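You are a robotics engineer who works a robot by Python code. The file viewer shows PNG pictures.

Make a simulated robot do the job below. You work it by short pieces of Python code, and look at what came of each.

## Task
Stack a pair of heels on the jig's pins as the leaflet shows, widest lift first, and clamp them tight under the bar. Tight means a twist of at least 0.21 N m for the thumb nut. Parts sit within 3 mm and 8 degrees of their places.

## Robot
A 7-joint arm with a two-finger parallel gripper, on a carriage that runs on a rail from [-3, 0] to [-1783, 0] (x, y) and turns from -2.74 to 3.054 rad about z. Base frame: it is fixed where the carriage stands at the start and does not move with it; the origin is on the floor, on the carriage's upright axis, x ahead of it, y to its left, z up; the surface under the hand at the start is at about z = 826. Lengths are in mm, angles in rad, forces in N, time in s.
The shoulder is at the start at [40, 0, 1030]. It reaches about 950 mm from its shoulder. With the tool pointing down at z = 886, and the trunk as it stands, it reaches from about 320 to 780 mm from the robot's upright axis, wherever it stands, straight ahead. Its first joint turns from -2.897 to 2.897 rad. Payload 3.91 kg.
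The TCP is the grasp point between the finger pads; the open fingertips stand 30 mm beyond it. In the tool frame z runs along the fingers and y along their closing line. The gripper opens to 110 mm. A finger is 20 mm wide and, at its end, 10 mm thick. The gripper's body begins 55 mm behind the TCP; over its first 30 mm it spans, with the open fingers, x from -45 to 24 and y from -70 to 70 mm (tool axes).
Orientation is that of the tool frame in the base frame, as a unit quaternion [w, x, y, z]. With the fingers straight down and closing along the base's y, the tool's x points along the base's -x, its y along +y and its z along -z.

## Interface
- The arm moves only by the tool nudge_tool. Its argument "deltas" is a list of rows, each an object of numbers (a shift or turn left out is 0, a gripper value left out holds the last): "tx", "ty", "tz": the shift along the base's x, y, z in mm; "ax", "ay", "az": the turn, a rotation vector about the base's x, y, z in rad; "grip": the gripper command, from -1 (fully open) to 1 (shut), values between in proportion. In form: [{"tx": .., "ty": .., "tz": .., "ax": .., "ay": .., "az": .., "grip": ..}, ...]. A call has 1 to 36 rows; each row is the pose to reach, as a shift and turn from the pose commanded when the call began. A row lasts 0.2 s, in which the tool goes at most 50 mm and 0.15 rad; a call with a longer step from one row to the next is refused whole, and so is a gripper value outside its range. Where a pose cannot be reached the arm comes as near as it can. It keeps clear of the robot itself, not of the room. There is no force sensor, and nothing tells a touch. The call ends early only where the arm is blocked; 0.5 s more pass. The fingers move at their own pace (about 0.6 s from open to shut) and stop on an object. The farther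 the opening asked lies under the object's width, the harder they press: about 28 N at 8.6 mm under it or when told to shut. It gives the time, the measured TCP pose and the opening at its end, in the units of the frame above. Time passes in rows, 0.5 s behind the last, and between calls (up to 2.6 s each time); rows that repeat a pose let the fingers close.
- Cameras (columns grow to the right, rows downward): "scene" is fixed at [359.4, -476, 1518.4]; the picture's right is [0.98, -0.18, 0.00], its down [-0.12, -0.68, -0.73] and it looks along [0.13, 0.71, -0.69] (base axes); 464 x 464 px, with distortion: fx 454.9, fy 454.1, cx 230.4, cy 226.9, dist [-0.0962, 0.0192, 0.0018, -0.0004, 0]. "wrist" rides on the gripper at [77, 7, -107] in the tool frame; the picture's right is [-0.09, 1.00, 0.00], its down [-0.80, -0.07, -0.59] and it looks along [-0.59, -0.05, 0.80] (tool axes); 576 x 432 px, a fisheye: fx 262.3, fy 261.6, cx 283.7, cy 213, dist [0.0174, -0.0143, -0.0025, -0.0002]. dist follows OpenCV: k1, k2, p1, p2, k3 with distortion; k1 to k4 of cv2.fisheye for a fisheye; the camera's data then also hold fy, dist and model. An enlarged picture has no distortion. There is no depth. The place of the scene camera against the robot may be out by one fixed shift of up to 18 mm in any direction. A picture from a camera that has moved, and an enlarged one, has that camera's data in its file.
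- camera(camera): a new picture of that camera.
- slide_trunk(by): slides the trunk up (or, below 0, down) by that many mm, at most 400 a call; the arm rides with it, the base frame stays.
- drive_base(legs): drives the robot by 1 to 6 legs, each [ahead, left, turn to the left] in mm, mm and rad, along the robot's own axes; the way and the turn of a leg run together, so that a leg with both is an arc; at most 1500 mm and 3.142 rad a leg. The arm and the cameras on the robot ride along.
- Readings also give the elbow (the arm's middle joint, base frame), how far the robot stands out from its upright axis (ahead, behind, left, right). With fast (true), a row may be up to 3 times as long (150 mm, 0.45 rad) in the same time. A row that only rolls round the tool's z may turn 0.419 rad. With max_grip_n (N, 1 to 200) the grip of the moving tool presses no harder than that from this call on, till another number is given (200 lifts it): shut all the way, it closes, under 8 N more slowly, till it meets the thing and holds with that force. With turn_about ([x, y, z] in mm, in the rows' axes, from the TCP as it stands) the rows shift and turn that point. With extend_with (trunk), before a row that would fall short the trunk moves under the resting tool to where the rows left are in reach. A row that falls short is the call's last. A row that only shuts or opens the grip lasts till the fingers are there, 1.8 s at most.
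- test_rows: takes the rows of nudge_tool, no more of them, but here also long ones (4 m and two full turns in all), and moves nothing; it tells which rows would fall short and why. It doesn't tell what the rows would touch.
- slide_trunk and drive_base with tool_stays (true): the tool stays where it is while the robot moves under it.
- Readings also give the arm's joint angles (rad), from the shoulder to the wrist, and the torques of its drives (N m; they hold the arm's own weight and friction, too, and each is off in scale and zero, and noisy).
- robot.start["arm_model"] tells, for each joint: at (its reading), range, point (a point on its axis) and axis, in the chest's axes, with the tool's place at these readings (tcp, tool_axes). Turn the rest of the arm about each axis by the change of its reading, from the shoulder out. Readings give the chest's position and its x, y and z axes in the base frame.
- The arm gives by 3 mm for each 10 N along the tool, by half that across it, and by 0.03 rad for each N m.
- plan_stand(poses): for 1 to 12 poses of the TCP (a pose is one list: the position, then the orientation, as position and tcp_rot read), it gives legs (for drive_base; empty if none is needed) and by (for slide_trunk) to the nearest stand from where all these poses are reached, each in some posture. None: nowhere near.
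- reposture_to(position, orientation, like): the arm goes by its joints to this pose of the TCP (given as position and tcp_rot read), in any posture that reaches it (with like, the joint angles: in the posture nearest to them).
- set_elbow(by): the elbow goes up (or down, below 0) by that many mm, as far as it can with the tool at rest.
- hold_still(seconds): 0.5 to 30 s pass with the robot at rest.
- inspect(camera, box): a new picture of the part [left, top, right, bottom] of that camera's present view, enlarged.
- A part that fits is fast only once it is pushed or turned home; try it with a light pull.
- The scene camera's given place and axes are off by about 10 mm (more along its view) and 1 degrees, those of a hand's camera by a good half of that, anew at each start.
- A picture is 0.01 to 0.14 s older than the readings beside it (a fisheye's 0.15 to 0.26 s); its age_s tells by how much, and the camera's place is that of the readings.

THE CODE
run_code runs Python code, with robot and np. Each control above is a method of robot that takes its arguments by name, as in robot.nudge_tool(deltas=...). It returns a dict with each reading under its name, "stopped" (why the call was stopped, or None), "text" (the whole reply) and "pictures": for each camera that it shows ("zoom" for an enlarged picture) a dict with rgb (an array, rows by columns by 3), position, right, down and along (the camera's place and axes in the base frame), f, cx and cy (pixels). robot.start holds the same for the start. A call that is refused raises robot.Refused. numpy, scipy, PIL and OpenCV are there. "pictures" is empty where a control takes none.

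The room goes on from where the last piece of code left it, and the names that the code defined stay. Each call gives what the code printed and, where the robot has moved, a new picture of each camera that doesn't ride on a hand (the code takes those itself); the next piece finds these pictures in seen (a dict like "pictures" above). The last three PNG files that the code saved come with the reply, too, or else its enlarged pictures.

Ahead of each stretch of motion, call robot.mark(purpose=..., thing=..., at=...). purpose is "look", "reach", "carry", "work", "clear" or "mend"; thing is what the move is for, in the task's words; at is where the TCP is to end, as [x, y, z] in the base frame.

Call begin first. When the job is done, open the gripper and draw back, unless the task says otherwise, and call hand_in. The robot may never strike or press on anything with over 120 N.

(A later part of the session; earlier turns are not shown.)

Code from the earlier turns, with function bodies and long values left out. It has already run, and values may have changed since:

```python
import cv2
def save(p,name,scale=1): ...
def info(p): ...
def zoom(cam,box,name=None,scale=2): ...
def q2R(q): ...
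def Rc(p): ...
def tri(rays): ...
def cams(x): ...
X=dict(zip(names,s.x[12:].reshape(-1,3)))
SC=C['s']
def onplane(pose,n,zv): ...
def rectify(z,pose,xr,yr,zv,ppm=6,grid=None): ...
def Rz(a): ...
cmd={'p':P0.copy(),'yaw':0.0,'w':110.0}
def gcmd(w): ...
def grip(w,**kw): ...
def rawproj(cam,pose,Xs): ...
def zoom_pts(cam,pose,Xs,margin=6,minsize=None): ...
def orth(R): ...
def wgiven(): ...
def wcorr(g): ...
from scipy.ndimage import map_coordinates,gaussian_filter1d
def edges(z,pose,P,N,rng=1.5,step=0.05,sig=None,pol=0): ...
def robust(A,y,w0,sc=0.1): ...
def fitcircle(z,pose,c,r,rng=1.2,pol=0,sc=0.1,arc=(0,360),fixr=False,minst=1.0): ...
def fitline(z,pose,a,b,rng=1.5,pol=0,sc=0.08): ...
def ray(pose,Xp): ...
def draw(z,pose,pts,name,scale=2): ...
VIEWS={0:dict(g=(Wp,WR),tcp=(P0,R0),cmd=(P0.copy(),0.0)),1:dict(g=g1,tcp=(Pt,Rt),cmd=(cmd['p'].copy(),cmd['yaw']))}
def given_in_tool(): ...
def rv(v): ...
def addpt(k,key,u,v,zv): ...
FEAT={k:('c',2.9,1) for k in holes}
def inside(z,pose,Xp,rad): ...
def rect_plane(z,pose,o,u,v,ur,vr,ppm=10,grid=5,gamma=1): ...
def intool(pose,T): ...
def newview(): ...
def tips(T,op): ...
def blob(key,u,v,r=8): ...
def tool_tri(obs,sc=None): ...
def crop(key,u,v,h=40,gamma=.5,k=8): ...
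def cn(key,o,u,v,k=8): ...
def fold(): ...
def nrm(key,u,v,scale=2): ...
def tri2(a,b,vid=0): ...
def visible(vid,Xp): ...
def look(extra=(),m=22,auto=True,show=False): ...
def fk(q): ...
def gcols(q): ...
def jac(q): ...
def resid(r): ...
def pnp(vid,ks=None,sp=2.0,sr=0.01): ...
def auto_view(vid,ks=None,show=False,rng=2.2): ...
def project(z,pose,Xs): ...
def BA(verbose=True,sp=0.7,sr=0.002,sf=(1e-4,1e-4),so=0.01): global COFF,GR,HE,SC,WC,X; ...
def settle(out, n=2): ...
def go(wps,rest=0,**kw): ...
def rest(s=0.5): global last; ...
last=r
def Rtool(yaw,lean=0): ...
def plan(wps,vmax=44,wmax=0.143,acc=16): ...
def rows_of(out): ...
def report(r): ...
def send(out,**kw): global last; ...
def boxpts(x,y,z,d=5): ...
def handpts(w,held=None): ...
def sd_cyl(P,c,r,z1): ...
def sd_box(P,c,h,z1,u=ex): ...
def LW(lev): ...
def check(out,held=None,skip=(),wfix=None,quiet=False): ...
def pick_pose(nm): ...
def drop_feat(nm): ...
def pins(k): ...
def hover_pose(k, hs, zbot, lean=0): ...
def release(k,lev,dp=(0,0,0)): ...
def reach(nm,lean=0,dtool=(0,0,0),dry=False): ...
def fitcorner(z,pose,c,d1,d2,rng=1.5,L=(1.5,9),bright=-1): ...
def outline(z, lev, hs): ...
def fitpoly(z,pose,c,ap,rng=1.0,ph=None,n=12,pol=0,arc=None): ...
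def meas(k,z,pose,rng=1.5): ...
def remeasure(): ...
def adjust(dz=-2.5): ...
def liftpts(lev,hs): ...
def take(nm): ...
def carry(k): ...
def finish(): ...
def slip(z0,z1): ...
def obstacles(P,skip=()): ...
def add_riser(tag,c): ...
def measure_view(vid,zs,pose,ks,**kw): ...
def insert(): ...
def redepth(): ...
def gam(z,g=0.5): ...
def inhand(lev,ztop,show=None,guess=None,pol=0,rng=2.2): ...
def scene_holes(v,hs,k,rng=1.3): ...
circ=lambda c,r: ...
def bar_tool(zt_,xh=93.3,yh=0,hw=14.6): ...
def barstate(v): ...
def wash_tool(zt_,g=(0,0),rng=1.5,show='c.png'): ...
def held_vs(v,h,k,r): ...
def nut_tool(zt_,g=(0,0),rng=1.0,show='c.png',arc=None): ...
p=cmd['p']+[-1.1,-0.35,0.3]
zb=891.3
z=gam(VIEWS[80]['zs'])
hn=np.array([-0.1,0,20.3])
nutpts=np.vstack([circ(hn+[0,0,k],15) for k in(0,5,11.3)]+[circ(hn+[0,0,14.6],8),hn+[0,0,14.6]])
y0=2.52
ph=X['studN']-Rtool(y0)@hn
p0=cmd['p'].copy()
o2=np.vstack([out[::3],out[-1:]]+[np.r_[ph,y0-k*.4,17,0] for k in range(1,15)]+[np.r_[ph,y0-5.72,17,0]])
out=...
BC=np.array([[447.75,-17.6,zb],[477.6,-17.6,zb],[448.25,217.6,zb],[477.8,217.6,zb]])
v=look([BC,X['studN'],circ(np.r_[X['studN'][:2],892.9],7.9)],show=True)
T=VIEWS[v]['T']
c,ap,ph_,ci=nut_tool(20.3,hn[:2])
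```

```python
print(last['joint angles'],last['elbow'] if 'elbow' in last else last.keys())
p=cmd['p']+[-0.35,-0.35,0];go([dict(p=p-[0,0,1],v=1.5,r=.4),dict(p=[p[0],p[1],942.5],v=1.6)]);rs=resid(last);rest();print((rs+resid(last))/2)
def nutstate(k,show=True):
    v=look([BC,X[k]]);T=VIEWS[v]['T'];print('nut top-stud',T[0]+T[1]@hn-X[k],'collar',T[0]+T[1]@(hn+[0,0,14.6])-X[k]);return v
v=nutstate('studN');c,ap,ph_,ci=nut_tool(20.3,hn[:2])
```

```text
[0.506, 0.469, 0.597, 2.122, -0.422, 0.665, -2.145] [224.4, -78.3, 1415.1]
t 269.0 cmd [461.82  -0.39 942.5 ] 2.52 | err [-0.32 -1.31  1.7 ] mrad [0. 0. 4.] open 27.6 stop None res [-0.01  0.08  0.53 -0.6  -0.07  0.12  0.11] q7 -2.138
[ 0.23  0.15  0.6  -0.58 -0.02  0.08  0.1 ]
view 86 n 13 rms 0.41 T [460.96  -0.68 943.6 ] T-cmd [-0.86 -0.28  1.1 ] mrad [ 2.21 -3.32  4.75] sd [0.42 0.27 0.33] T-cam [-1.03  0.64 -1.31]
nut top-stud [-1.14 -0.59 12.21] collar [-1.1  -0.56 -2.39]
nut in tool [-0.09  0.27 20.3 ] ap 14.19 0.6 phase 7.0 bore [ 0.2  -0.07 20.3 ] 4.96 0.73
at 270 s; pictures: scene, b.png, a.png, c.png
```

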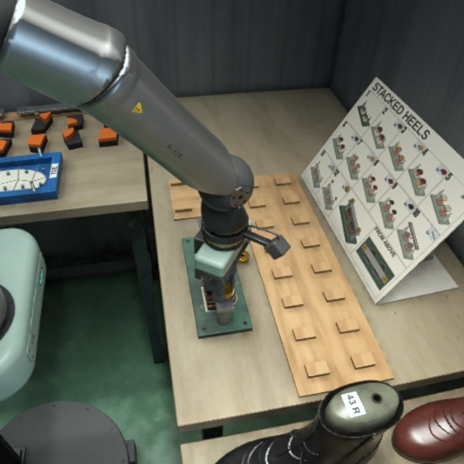

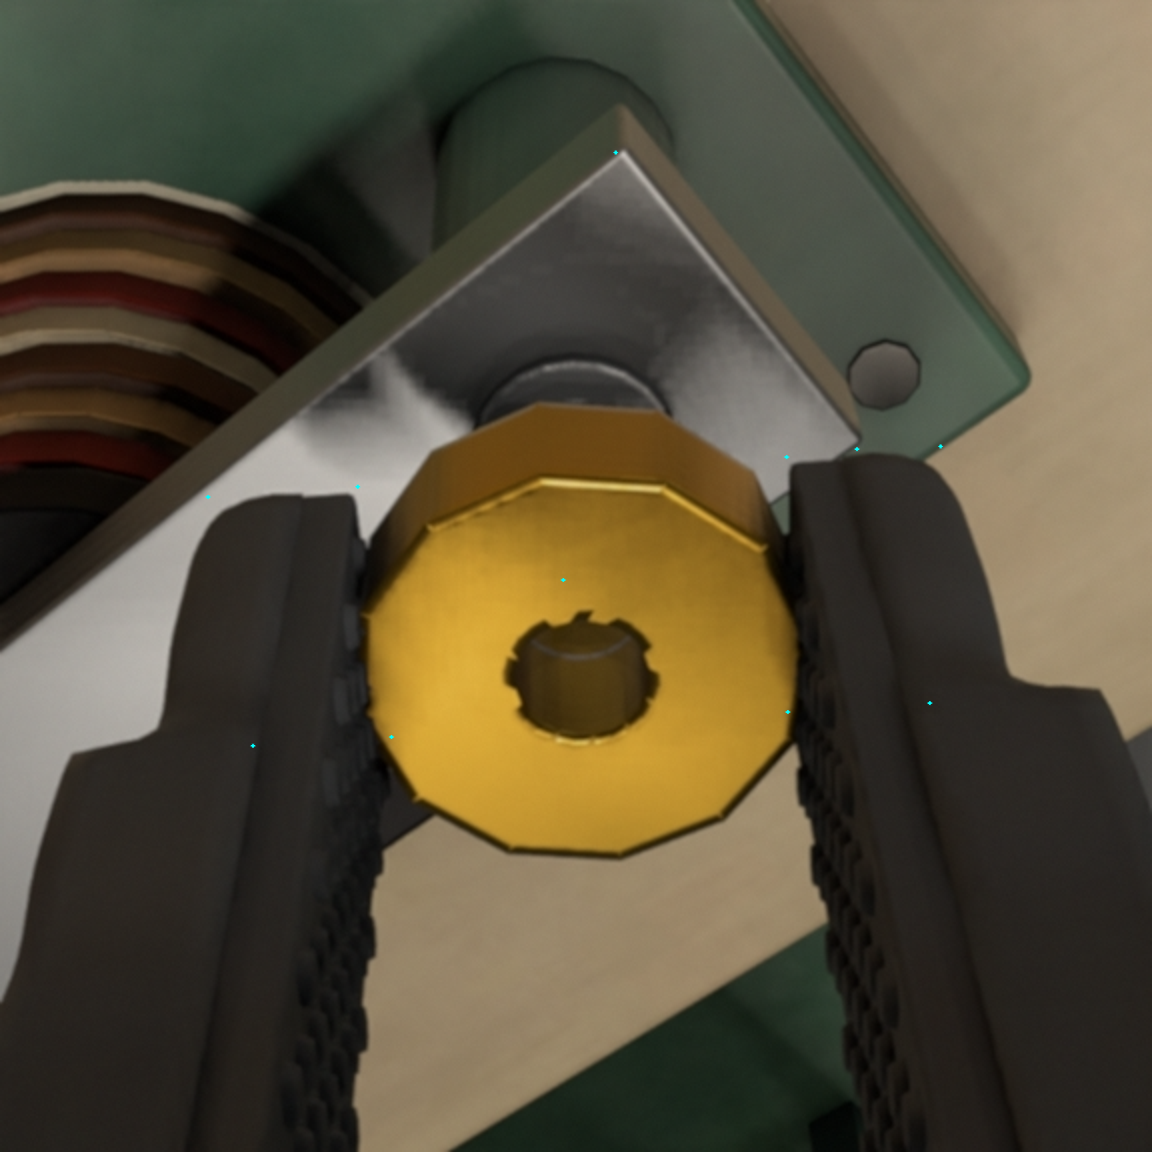

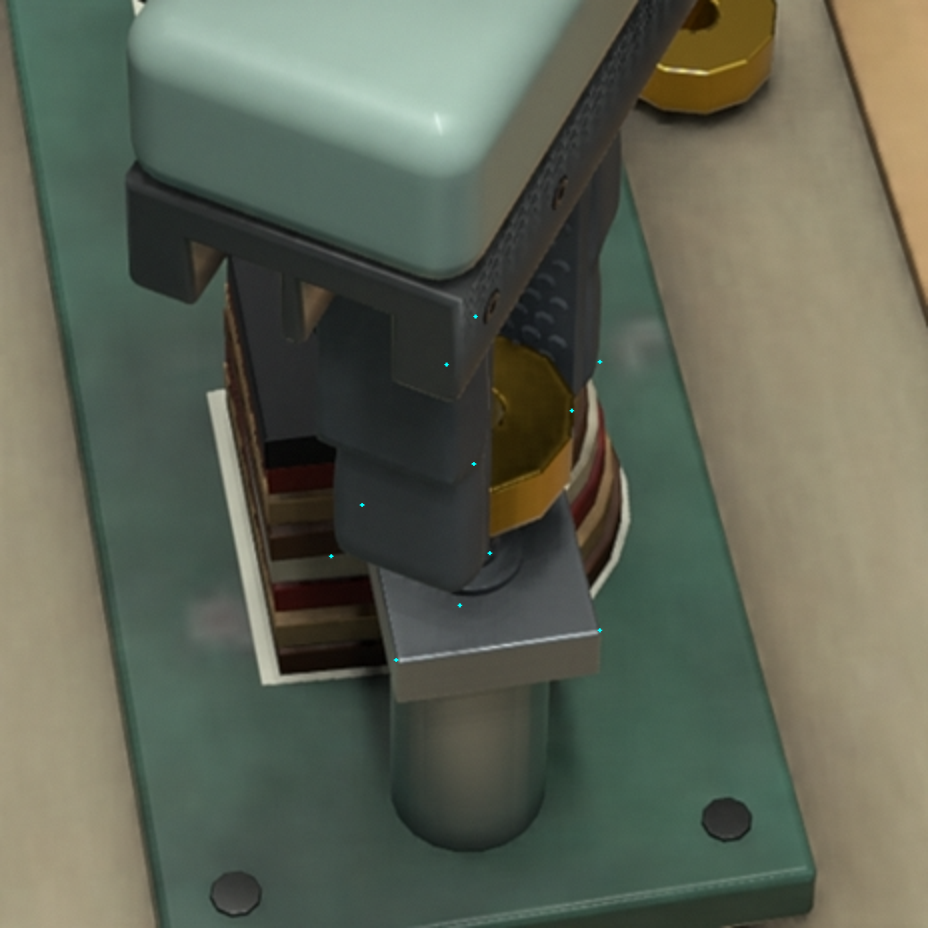

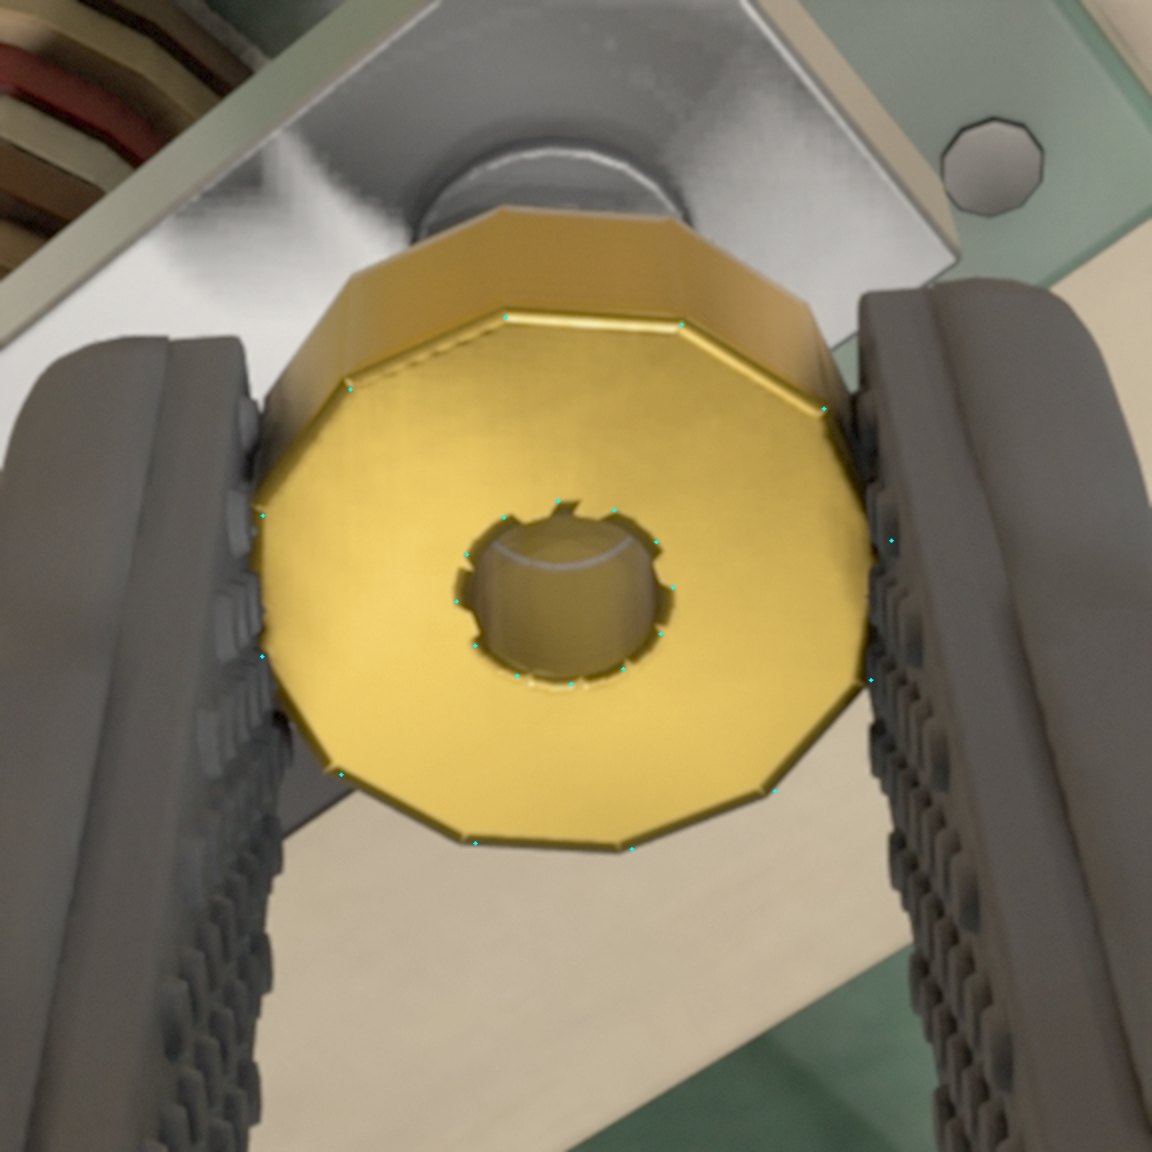

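```python
p=cmd['p']+[0.8,0.2,0];go([dict(p=p-[0,0,.4],v=1.2,r=.3),dict(p=[p[0],p[1],940.3],v=1.2)]);rs=resid(last);rest();print((rs+resid(last))/2)
v=nutstate('studN')
```

```text
t 270.4 cmd [462.62  -0.19 940.3 ] 2.52 | err [-0.82  0.69  1.5 ] mrad [0. 0. 4.] open 27.6 stop None res [ 0.08 -0.03  0.47 -0.5  -0.01 -0.03  0.07] q7 -2.133
[ 0.18 -0.13  0.61 -0.51  0.02 -0.01  0.08]
view 87 n 12 rms 0.41 T [461.96   0.16 941.03] T-cmd [-0.66  0.35  0.73] mrad [ 1.84 -4.11  4.22] sd [0.46 0.28 0.33] T-cam [-0.95 -0.61 -0.02]
nut top-stud [-0.13  0.24  9.64] collar [-0.07  0.27 -4.96]
at 271 s; pictures: scene, b.png, a.png
```

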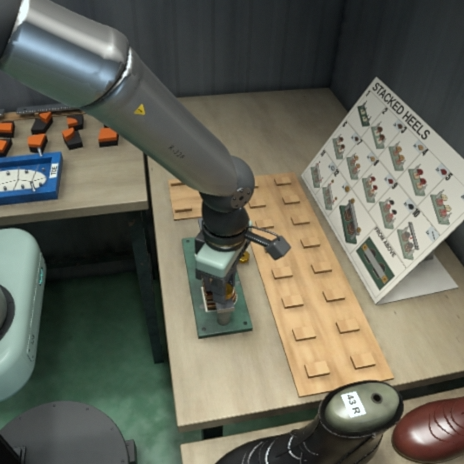

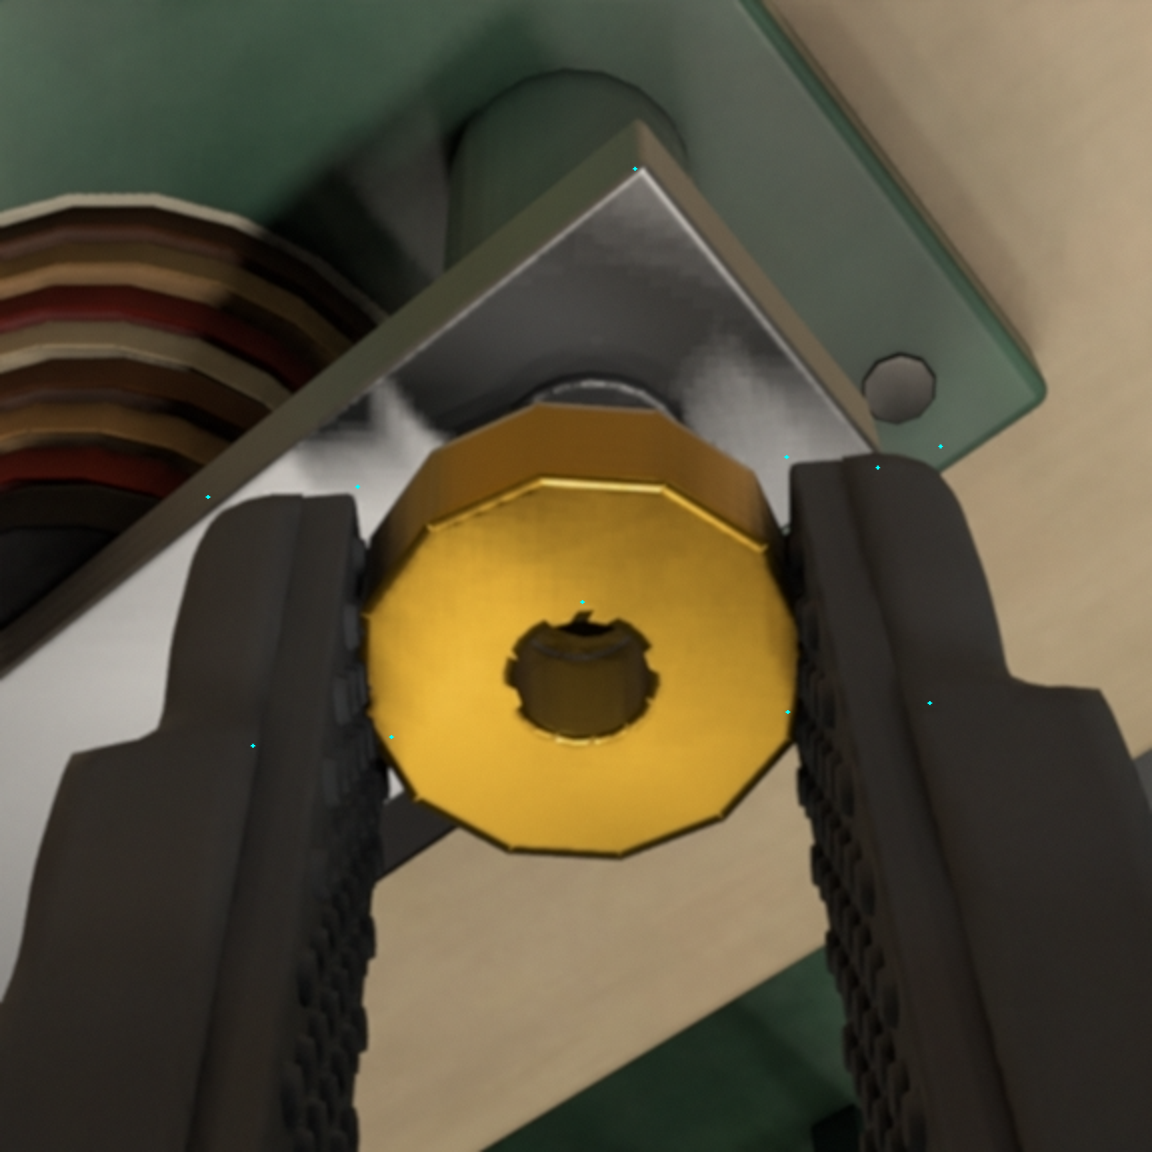

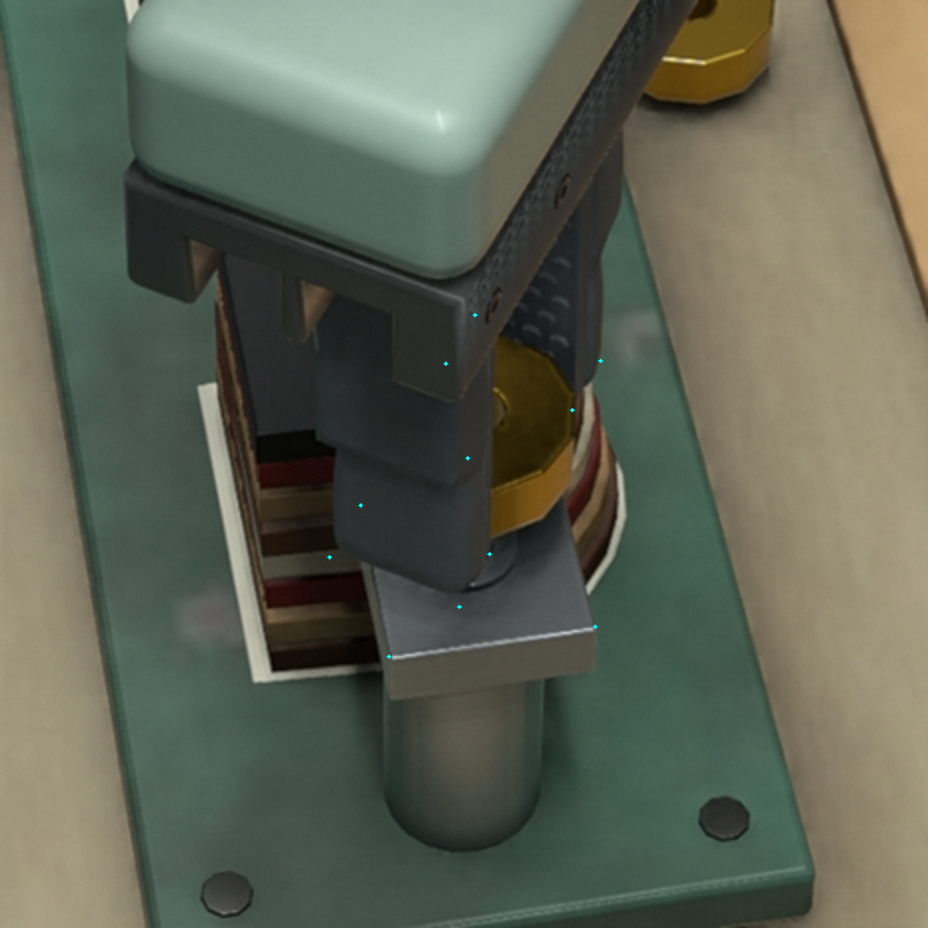

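```python
p=cmd['p']+[0,-0.2,0];go([dict(p=[p[0],p[1],937.3],v=1.5)]);rs=resid(last);rest();print((rs+resid(last))/2)
v=nutstate('studN')
```

```text
t 271.7 cmd [462.62  -0.39 937.3 ] 2.52 | err [0.68 0.89 2.9 ] mrad [-1.3  2.5  4. ] open 27.6 stop None res [ 0.37  0.01  0.89 -1.14 -0.   -0.49  0.06] q7 -2.129
[ 0.06 -0.3   1.11 -1.55 -0.01 -0.49  0.1 ]
view 88 n 14 rms 0.4 T [462.13   0.08 938.99] T-cmd [-0.49  0.47  1.69] mrad [ 1.37 -1.81  4.35] sd [0.38 0.25 0.32] T-cam [-0.12 -0.24 -1.27]
nut top-stud [-0.    0.15  7.59] collar [ 0.02  0.17 -7.01]
at 272 s; pictures: scene, b.png, a.png
```

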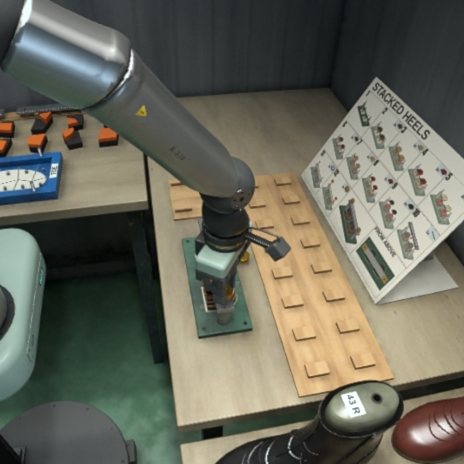

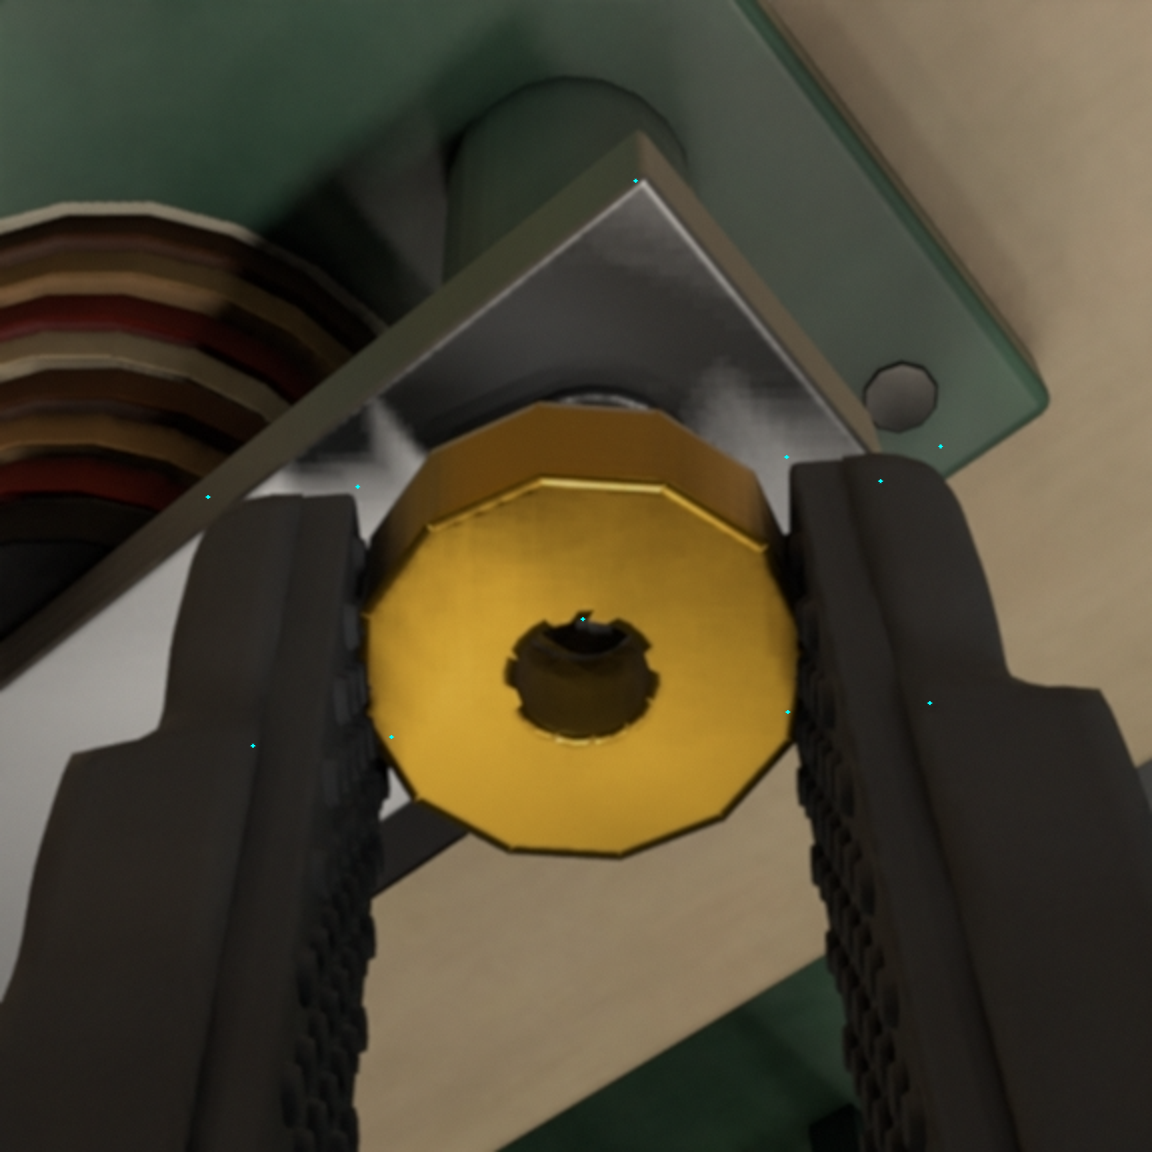

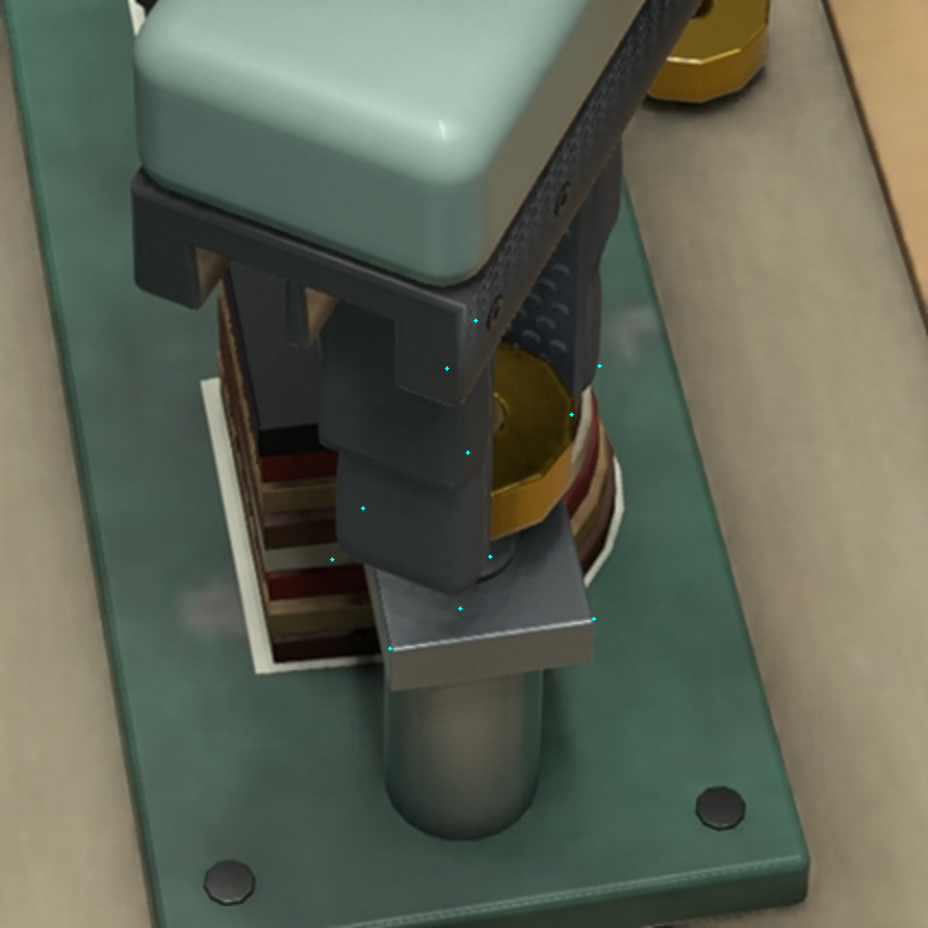

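```python
R0=np.array([0.35,-0.35,0.75,-0.5,0.03,0.02,0.07])
def force(r,rs=None):
    q=r['joint angles'];P,A,tcp,R=fk(q);pt=tcp+np.array([0,0,-25.]);J=np.array([np.r_[-np.cross(A[i],(pt-P[i])/1000),-A[i][2]] for i in range(7)])
    sg=np.array([.35,.35,.3,.25,.06,.07,.045]);e=(resid(r) if rs is None else rs)-R0
    return np.linalg.lstsq(J/sg[:,None],e/sg,rcond=None)[0]
print('F,Mz',force(last))
def ramp(total,vmax=0.41,a0=0.14):
    n=2
    while True:
        s_=np.array([min(vmax,a0*1.0*(min(i,n-1-i)+1)) for i in range(n)])
        if s_.sum()>=abs(total): return np.cumsum(s_)/s_.sum()*total
        n+=1
p=cmd['p']+[0,-0.1,-1.0];ys=cmd['yaw']+ramp(-5.2,0.34)
robot.mark(purpose='work',thing='thumb nut, screwed down the near stud',at=list(p))
r=send([np.r_[p,y,17] for y in ys]);print(r['joint angles'],r['elbow'],force(r));rest();print(force(last))
v=nutstate('studN');c,ap,ph_,ci=nut_tool(20.3,hn[:2])
```

```text
F,Mz [-2.35 -0.67 -0.57  0.04]
t 275.9 cmd [462.62  -0.49 936.3 ] -2.68 | err [0.48 0.59 0.5 ] mrad [-2.9  3.4  2.7] open 27.6 stop None res [-0.11 -0.22  1.02 -1.1   0.05  0.04  0.02] q7 2.203
[-0.576, 0.525, -0.686, 2.128, 0.536, 0.667, 2.203] [232.0, 99.5, 1403.9] [-0.38 -0.62 -0.32 -0.07]
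[-0.38 -0.56 -0.79 -0.07]
view 89 n 2 rms 0.02 T [462.68  -0.22 936.15] T-cmd [ 0.07  0.28 -0.15] mrad [-3.6   1.44  5.38] sd [0.92 0.99 0.89] T-cam [ 0.47 -0.49  0.95]
nut top-stud [ 0.48 -0.35  4.76] collar [ 0.46 -0.4  -9.84]
nut in tool [ 0.1  -0.07 20.3 ] ap 14.5 0.76 phase 8.0 bore [-0.14 -0.08 20.3 ] 4.55 0.79
at 276 s; pictures: scene, b.png, a.png, c.png
```

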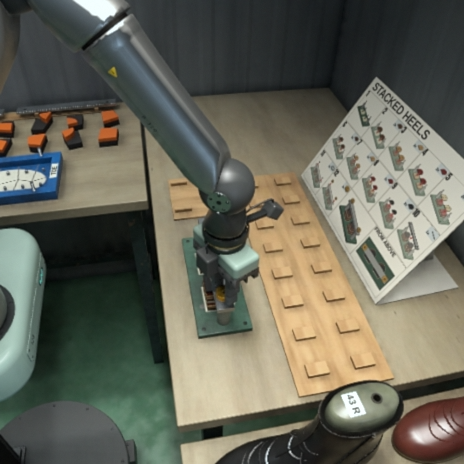

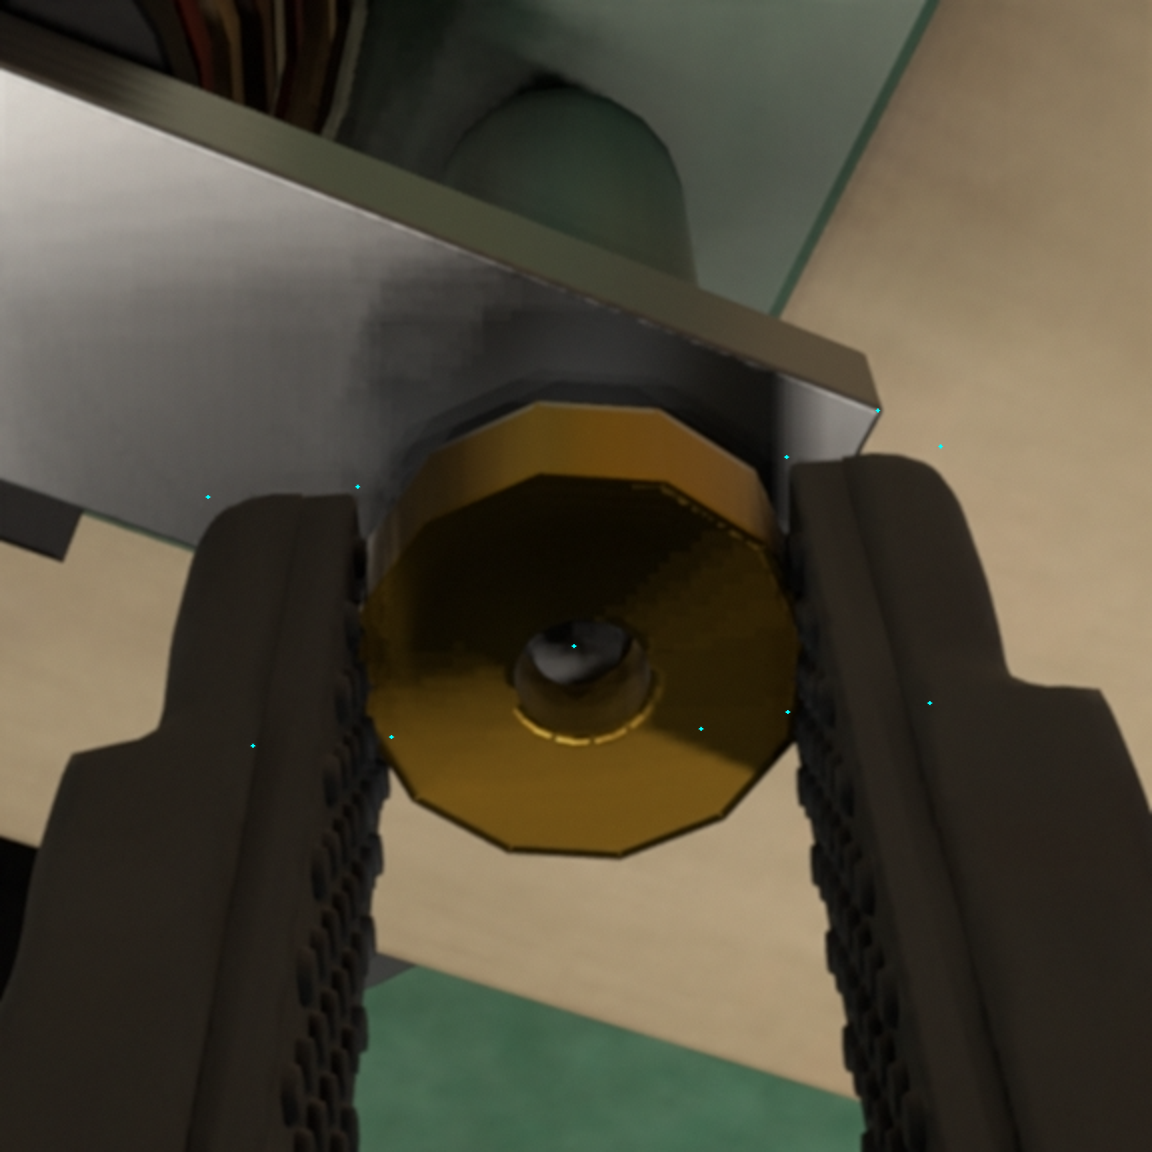

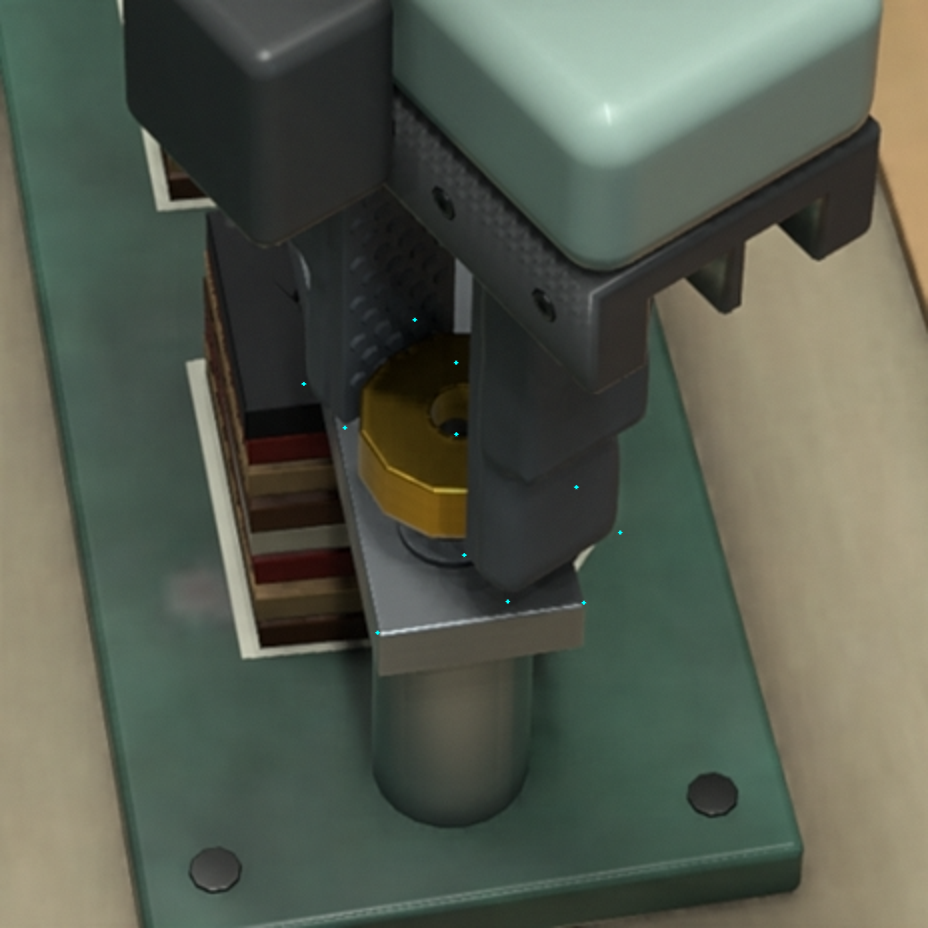

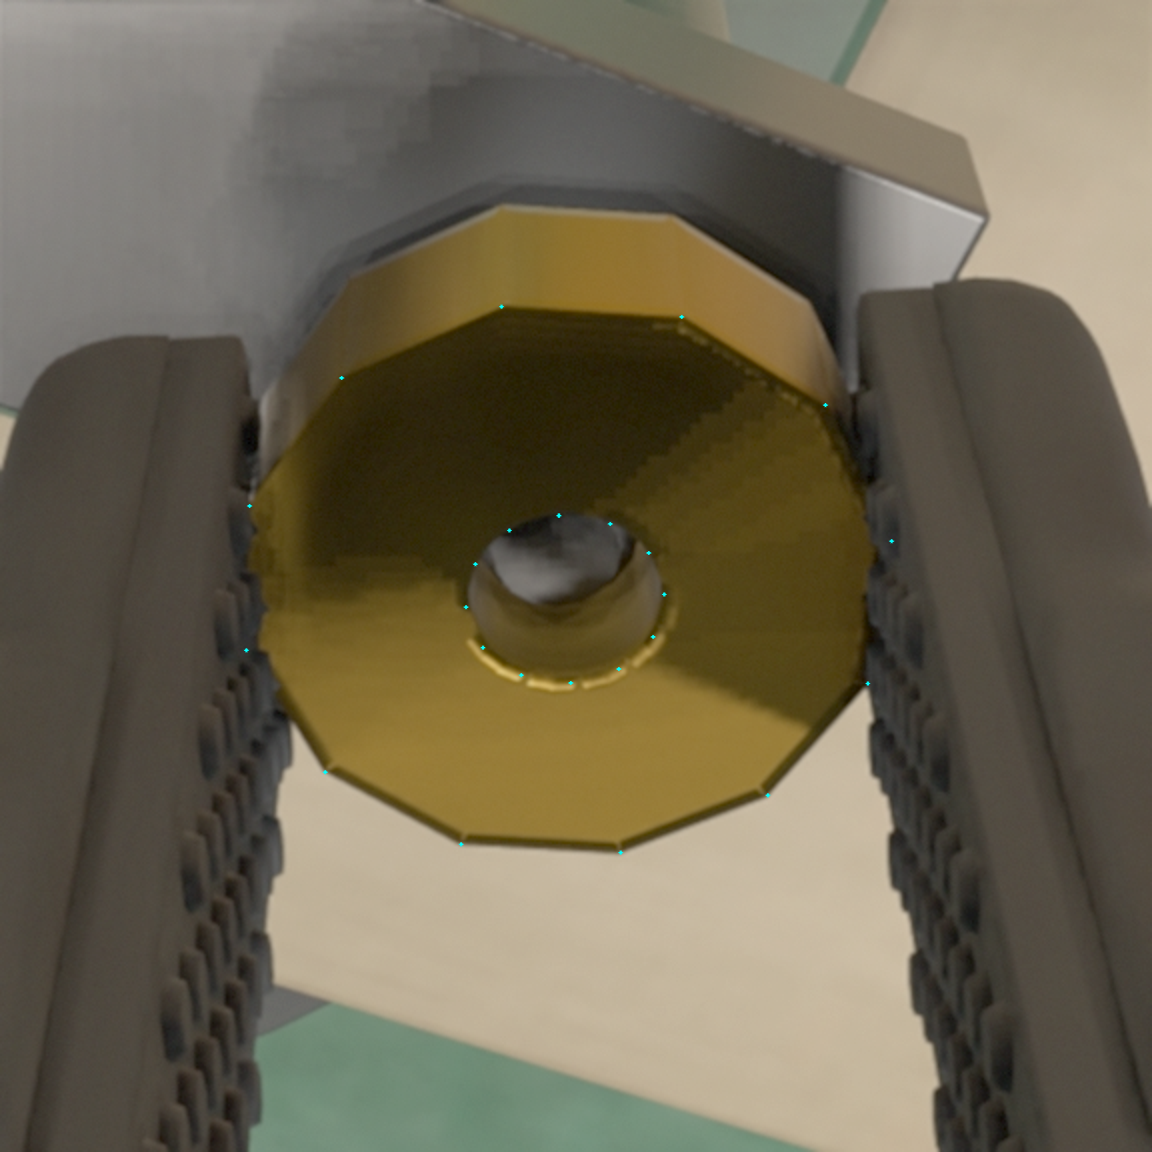

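```python
def nut_z(k,zg,z=None,rng=3.0,show=None):
    c=X[k]
    if z is None: z=zoom_pts('scene',SC,np.array([np.r_[c[:2],zg]]),4)
    im=gam(z,.6)['rgb'].astype('f4');G=np.sqrt(sum(gaussian_filter1d(gaussian_filter1d(im,1.0,axis=a,order=1),1.0,axis=1-a)**2 for a in(0,1)).sum(2));G=np.sqrt(G)
    gold=(im[...,0]-im[...,2]>25).astype('u1');G=G*cv2.dilate(gold,np.ones((5,5),'u1'))
    a=np.radians(np.arange(0,360,1.5));fr=np.cos(a-np.arctan2(*(SC[0]-c)[1::-1]))>0.3;best=[]
    for ph in np.radians(np.arange(0,30,1.5)):
        r_=14.45/np.cos((a-ph+np.pi/12)%(np.pi/6)-np.pi/12);P=np.c_[c[0]+r_*np.cos(a),c[1]+r_*np.sin(a)]
        for zz in np.arange(zg-rng,zg+rng,.1):
            Q=np.vstack([np.c_[P,np.full(len(P),zz-.2)],np.c_[P[fr],np.full(fr.sum(),zz-11.0)]]);uv=project(z,SC,Q)
            best.append((map_coordinates(G,[uv[:,1],uv[:,0]],order=1).mean(),zz,ph))
    s_,zz,ph=max(best)
    if show:
        av=ph+np.radians(15+30*np.arange(12));draw(z,SC,np.c_[c[0]+14.96*np.cos(av),c[1]+14.96*np.sin(av),np.full(12,zz-.2)],show)
    return round(zz,2),round(np.degrees(ph),1),round(s_,2)
for vv,zg in((85,927.6),(86,923.3),(87,920.7),(88,918.7),(89,915.9)): print(vv,zg,nut_z('studN',zg,VIEWS[vv]['zs']))
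p=cmd['p']-[0,0,2.2];r=go([dict(p=p,v=1.5)]);f1=force(r);rest();print((f1+force(last))/2)
v=nutstate('studN');print(nut_z('studN',915,show='c.png'))
```

```text
85 927.6 (np.float64(929.1), np.float64(12.0), np.float32(1.57))
86 923.3 (np.float64(924.0), np.float64(13.5), np.float32(1.63))
87 920.7 (np.float64(922.0), np.float64(18.0), np.float32(1.67))
88 918.7 (np.float64(919.9), np.float64(19.5), np.float32(1.7))
89 915.9 (np.float64(917.8), np.float64(0.0), np.float32(1.45))
t 277.1 cmd [462.62  -0.49 934.1 ] -2.68 | err [-0.62  0.99  0.1 ] mrad [-3.8  7.3  2.7] open 27.6 stop None res [ 0.34 -0.57  0.68 -2.44  0.06 -0.58  0.11] q7 2.199
[-2.86  0.33 -0.73 -0.  ]
view 90 n 2 rms 0.03 T [462.48  -0.2  934.35] T-cmd [-0.14  0.3   0.25] mrad [-1.68  4.53  4.37] sd [0.83 0.38 1.21] T-cam [0.02 0.65 0.68]
nut top-stud [ 0.21 -0.29  2.96] collar [  0.14  -0.31 -11.64]
(np.float64(914.9), np.float64(19.5), np.float32(1.61))
at 278 s; pictures: scene, b.png, a.png, c.png
```

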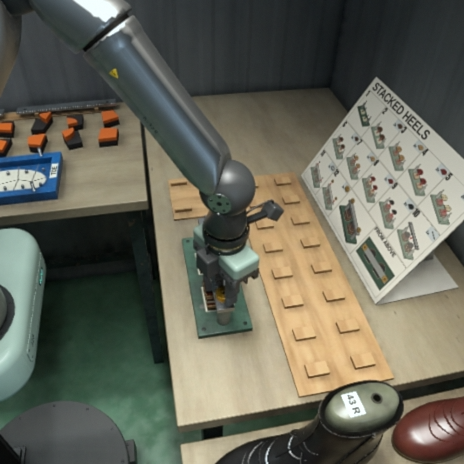

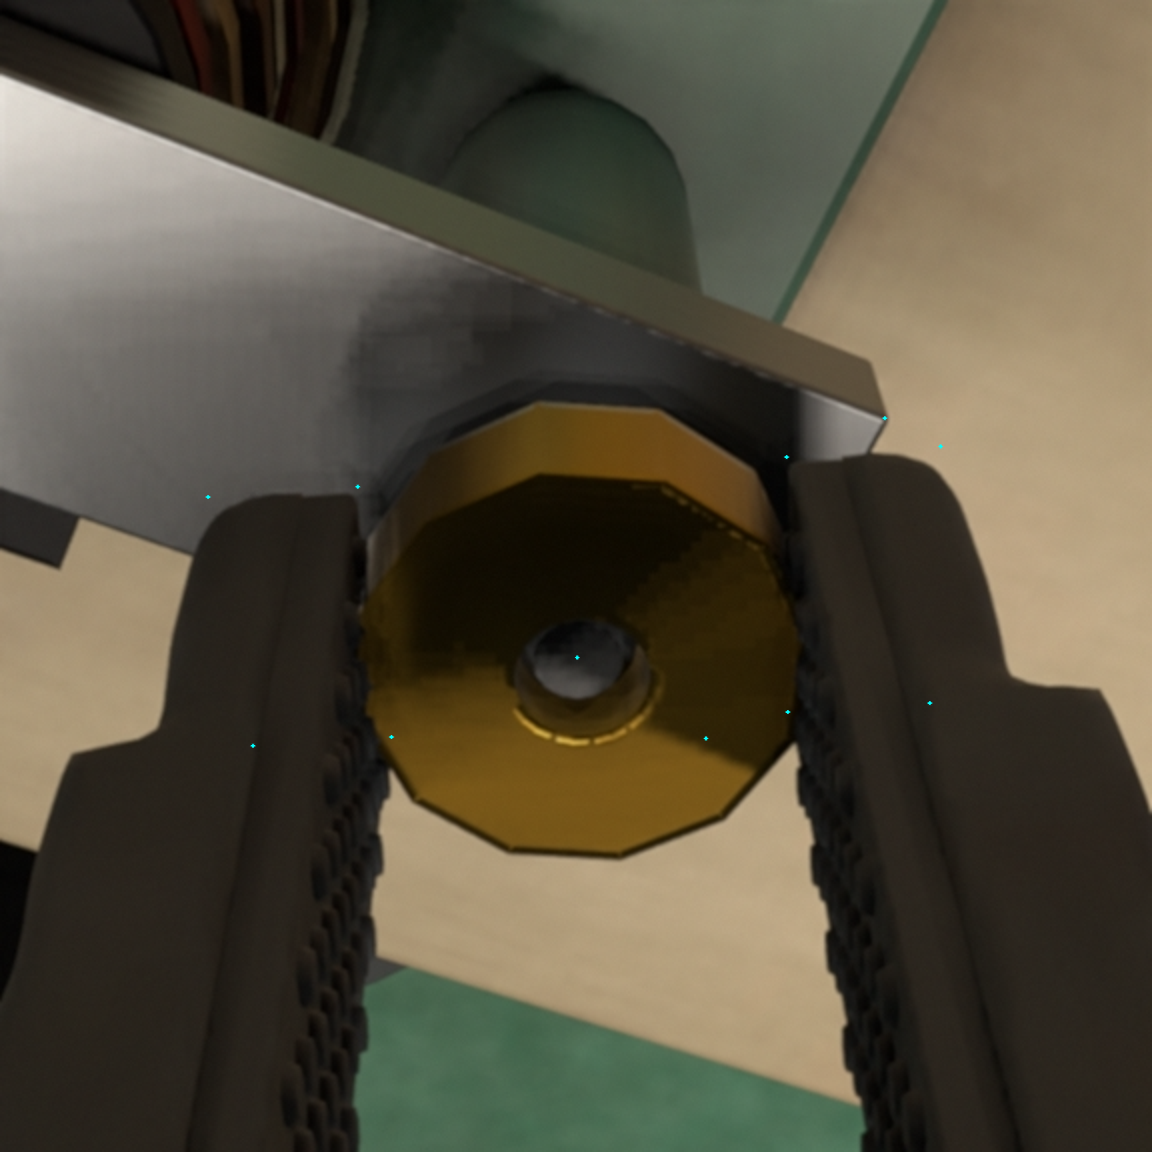

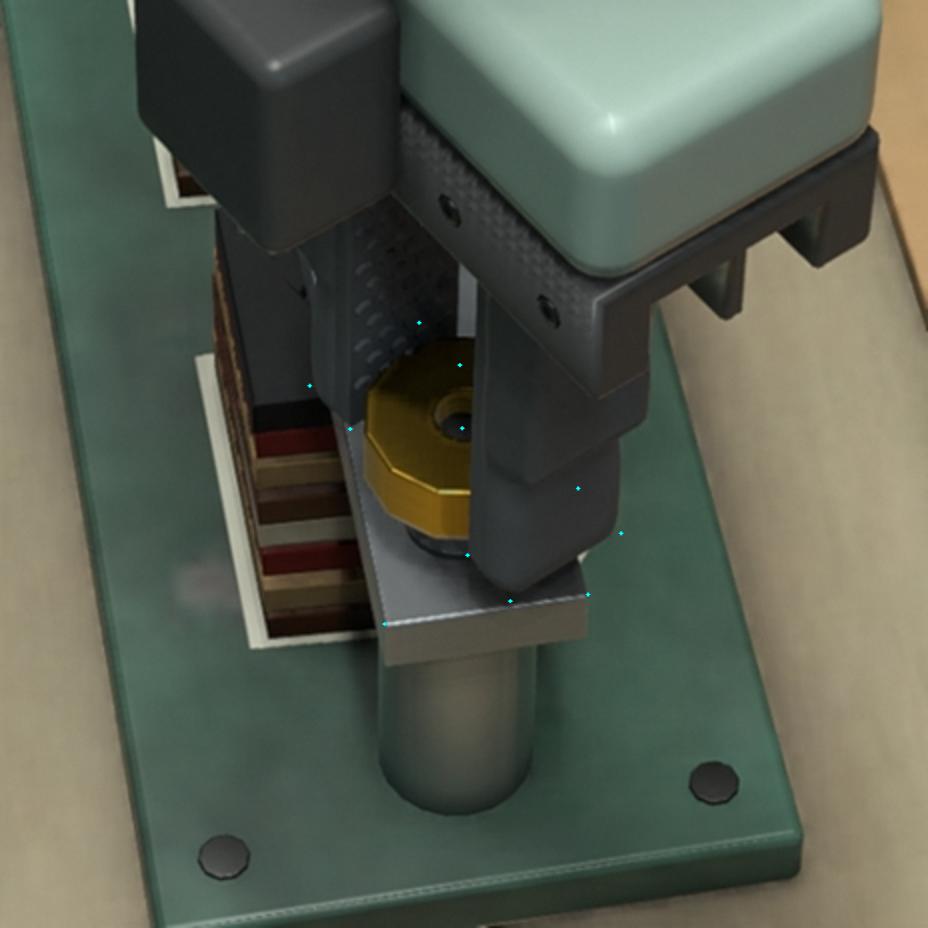

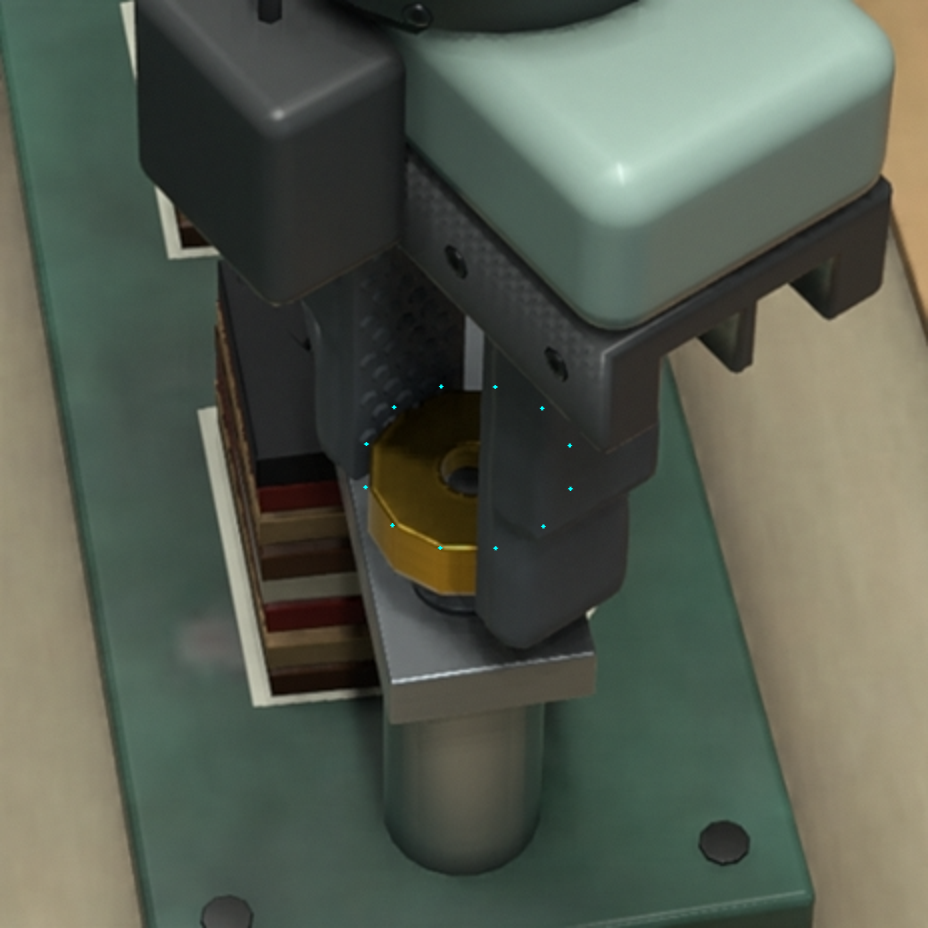

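```python
p=cmd['p']+[-0.6,0,-3.0];r=go([dict(p=p,v=1.6)]);f1=force(r);rest();print((f1+force(last))/2)
v=nutstate('studN');print(nut_z('studN',912.5,show='c.png'))
```

```text
t 278.2 cmd [462.02  -0.49 931.1 ] -2.68 | err [-0.12  0.29  1.8 ] mrad [-1.9 -0.5  2.7] open 27.6 stop None res [ 0.01  0.62  1.24  0.71 -0.07  0.02  0.06] q7 2.194
[ 0.3   0.09  3.55 -0.02]
view 91 n 3 rms 0.22 T [461.34  -0.4  932.31] T-cmd [-0.67  0.1   1.21] mrad [-0.13 -4.81  5.95] sd [0.52 0.29 0.67] T-cam [-0.96 -0.31  0.25]
nut top-stud [-0.73 -0.46  0.92] collar [ -0.66  -0.46 -13.68]
(np.float64(912.9), np.float64(19.5), np.float32(2.0))
at 279 s; pictures: scene, b.png, a.png, c.png
```

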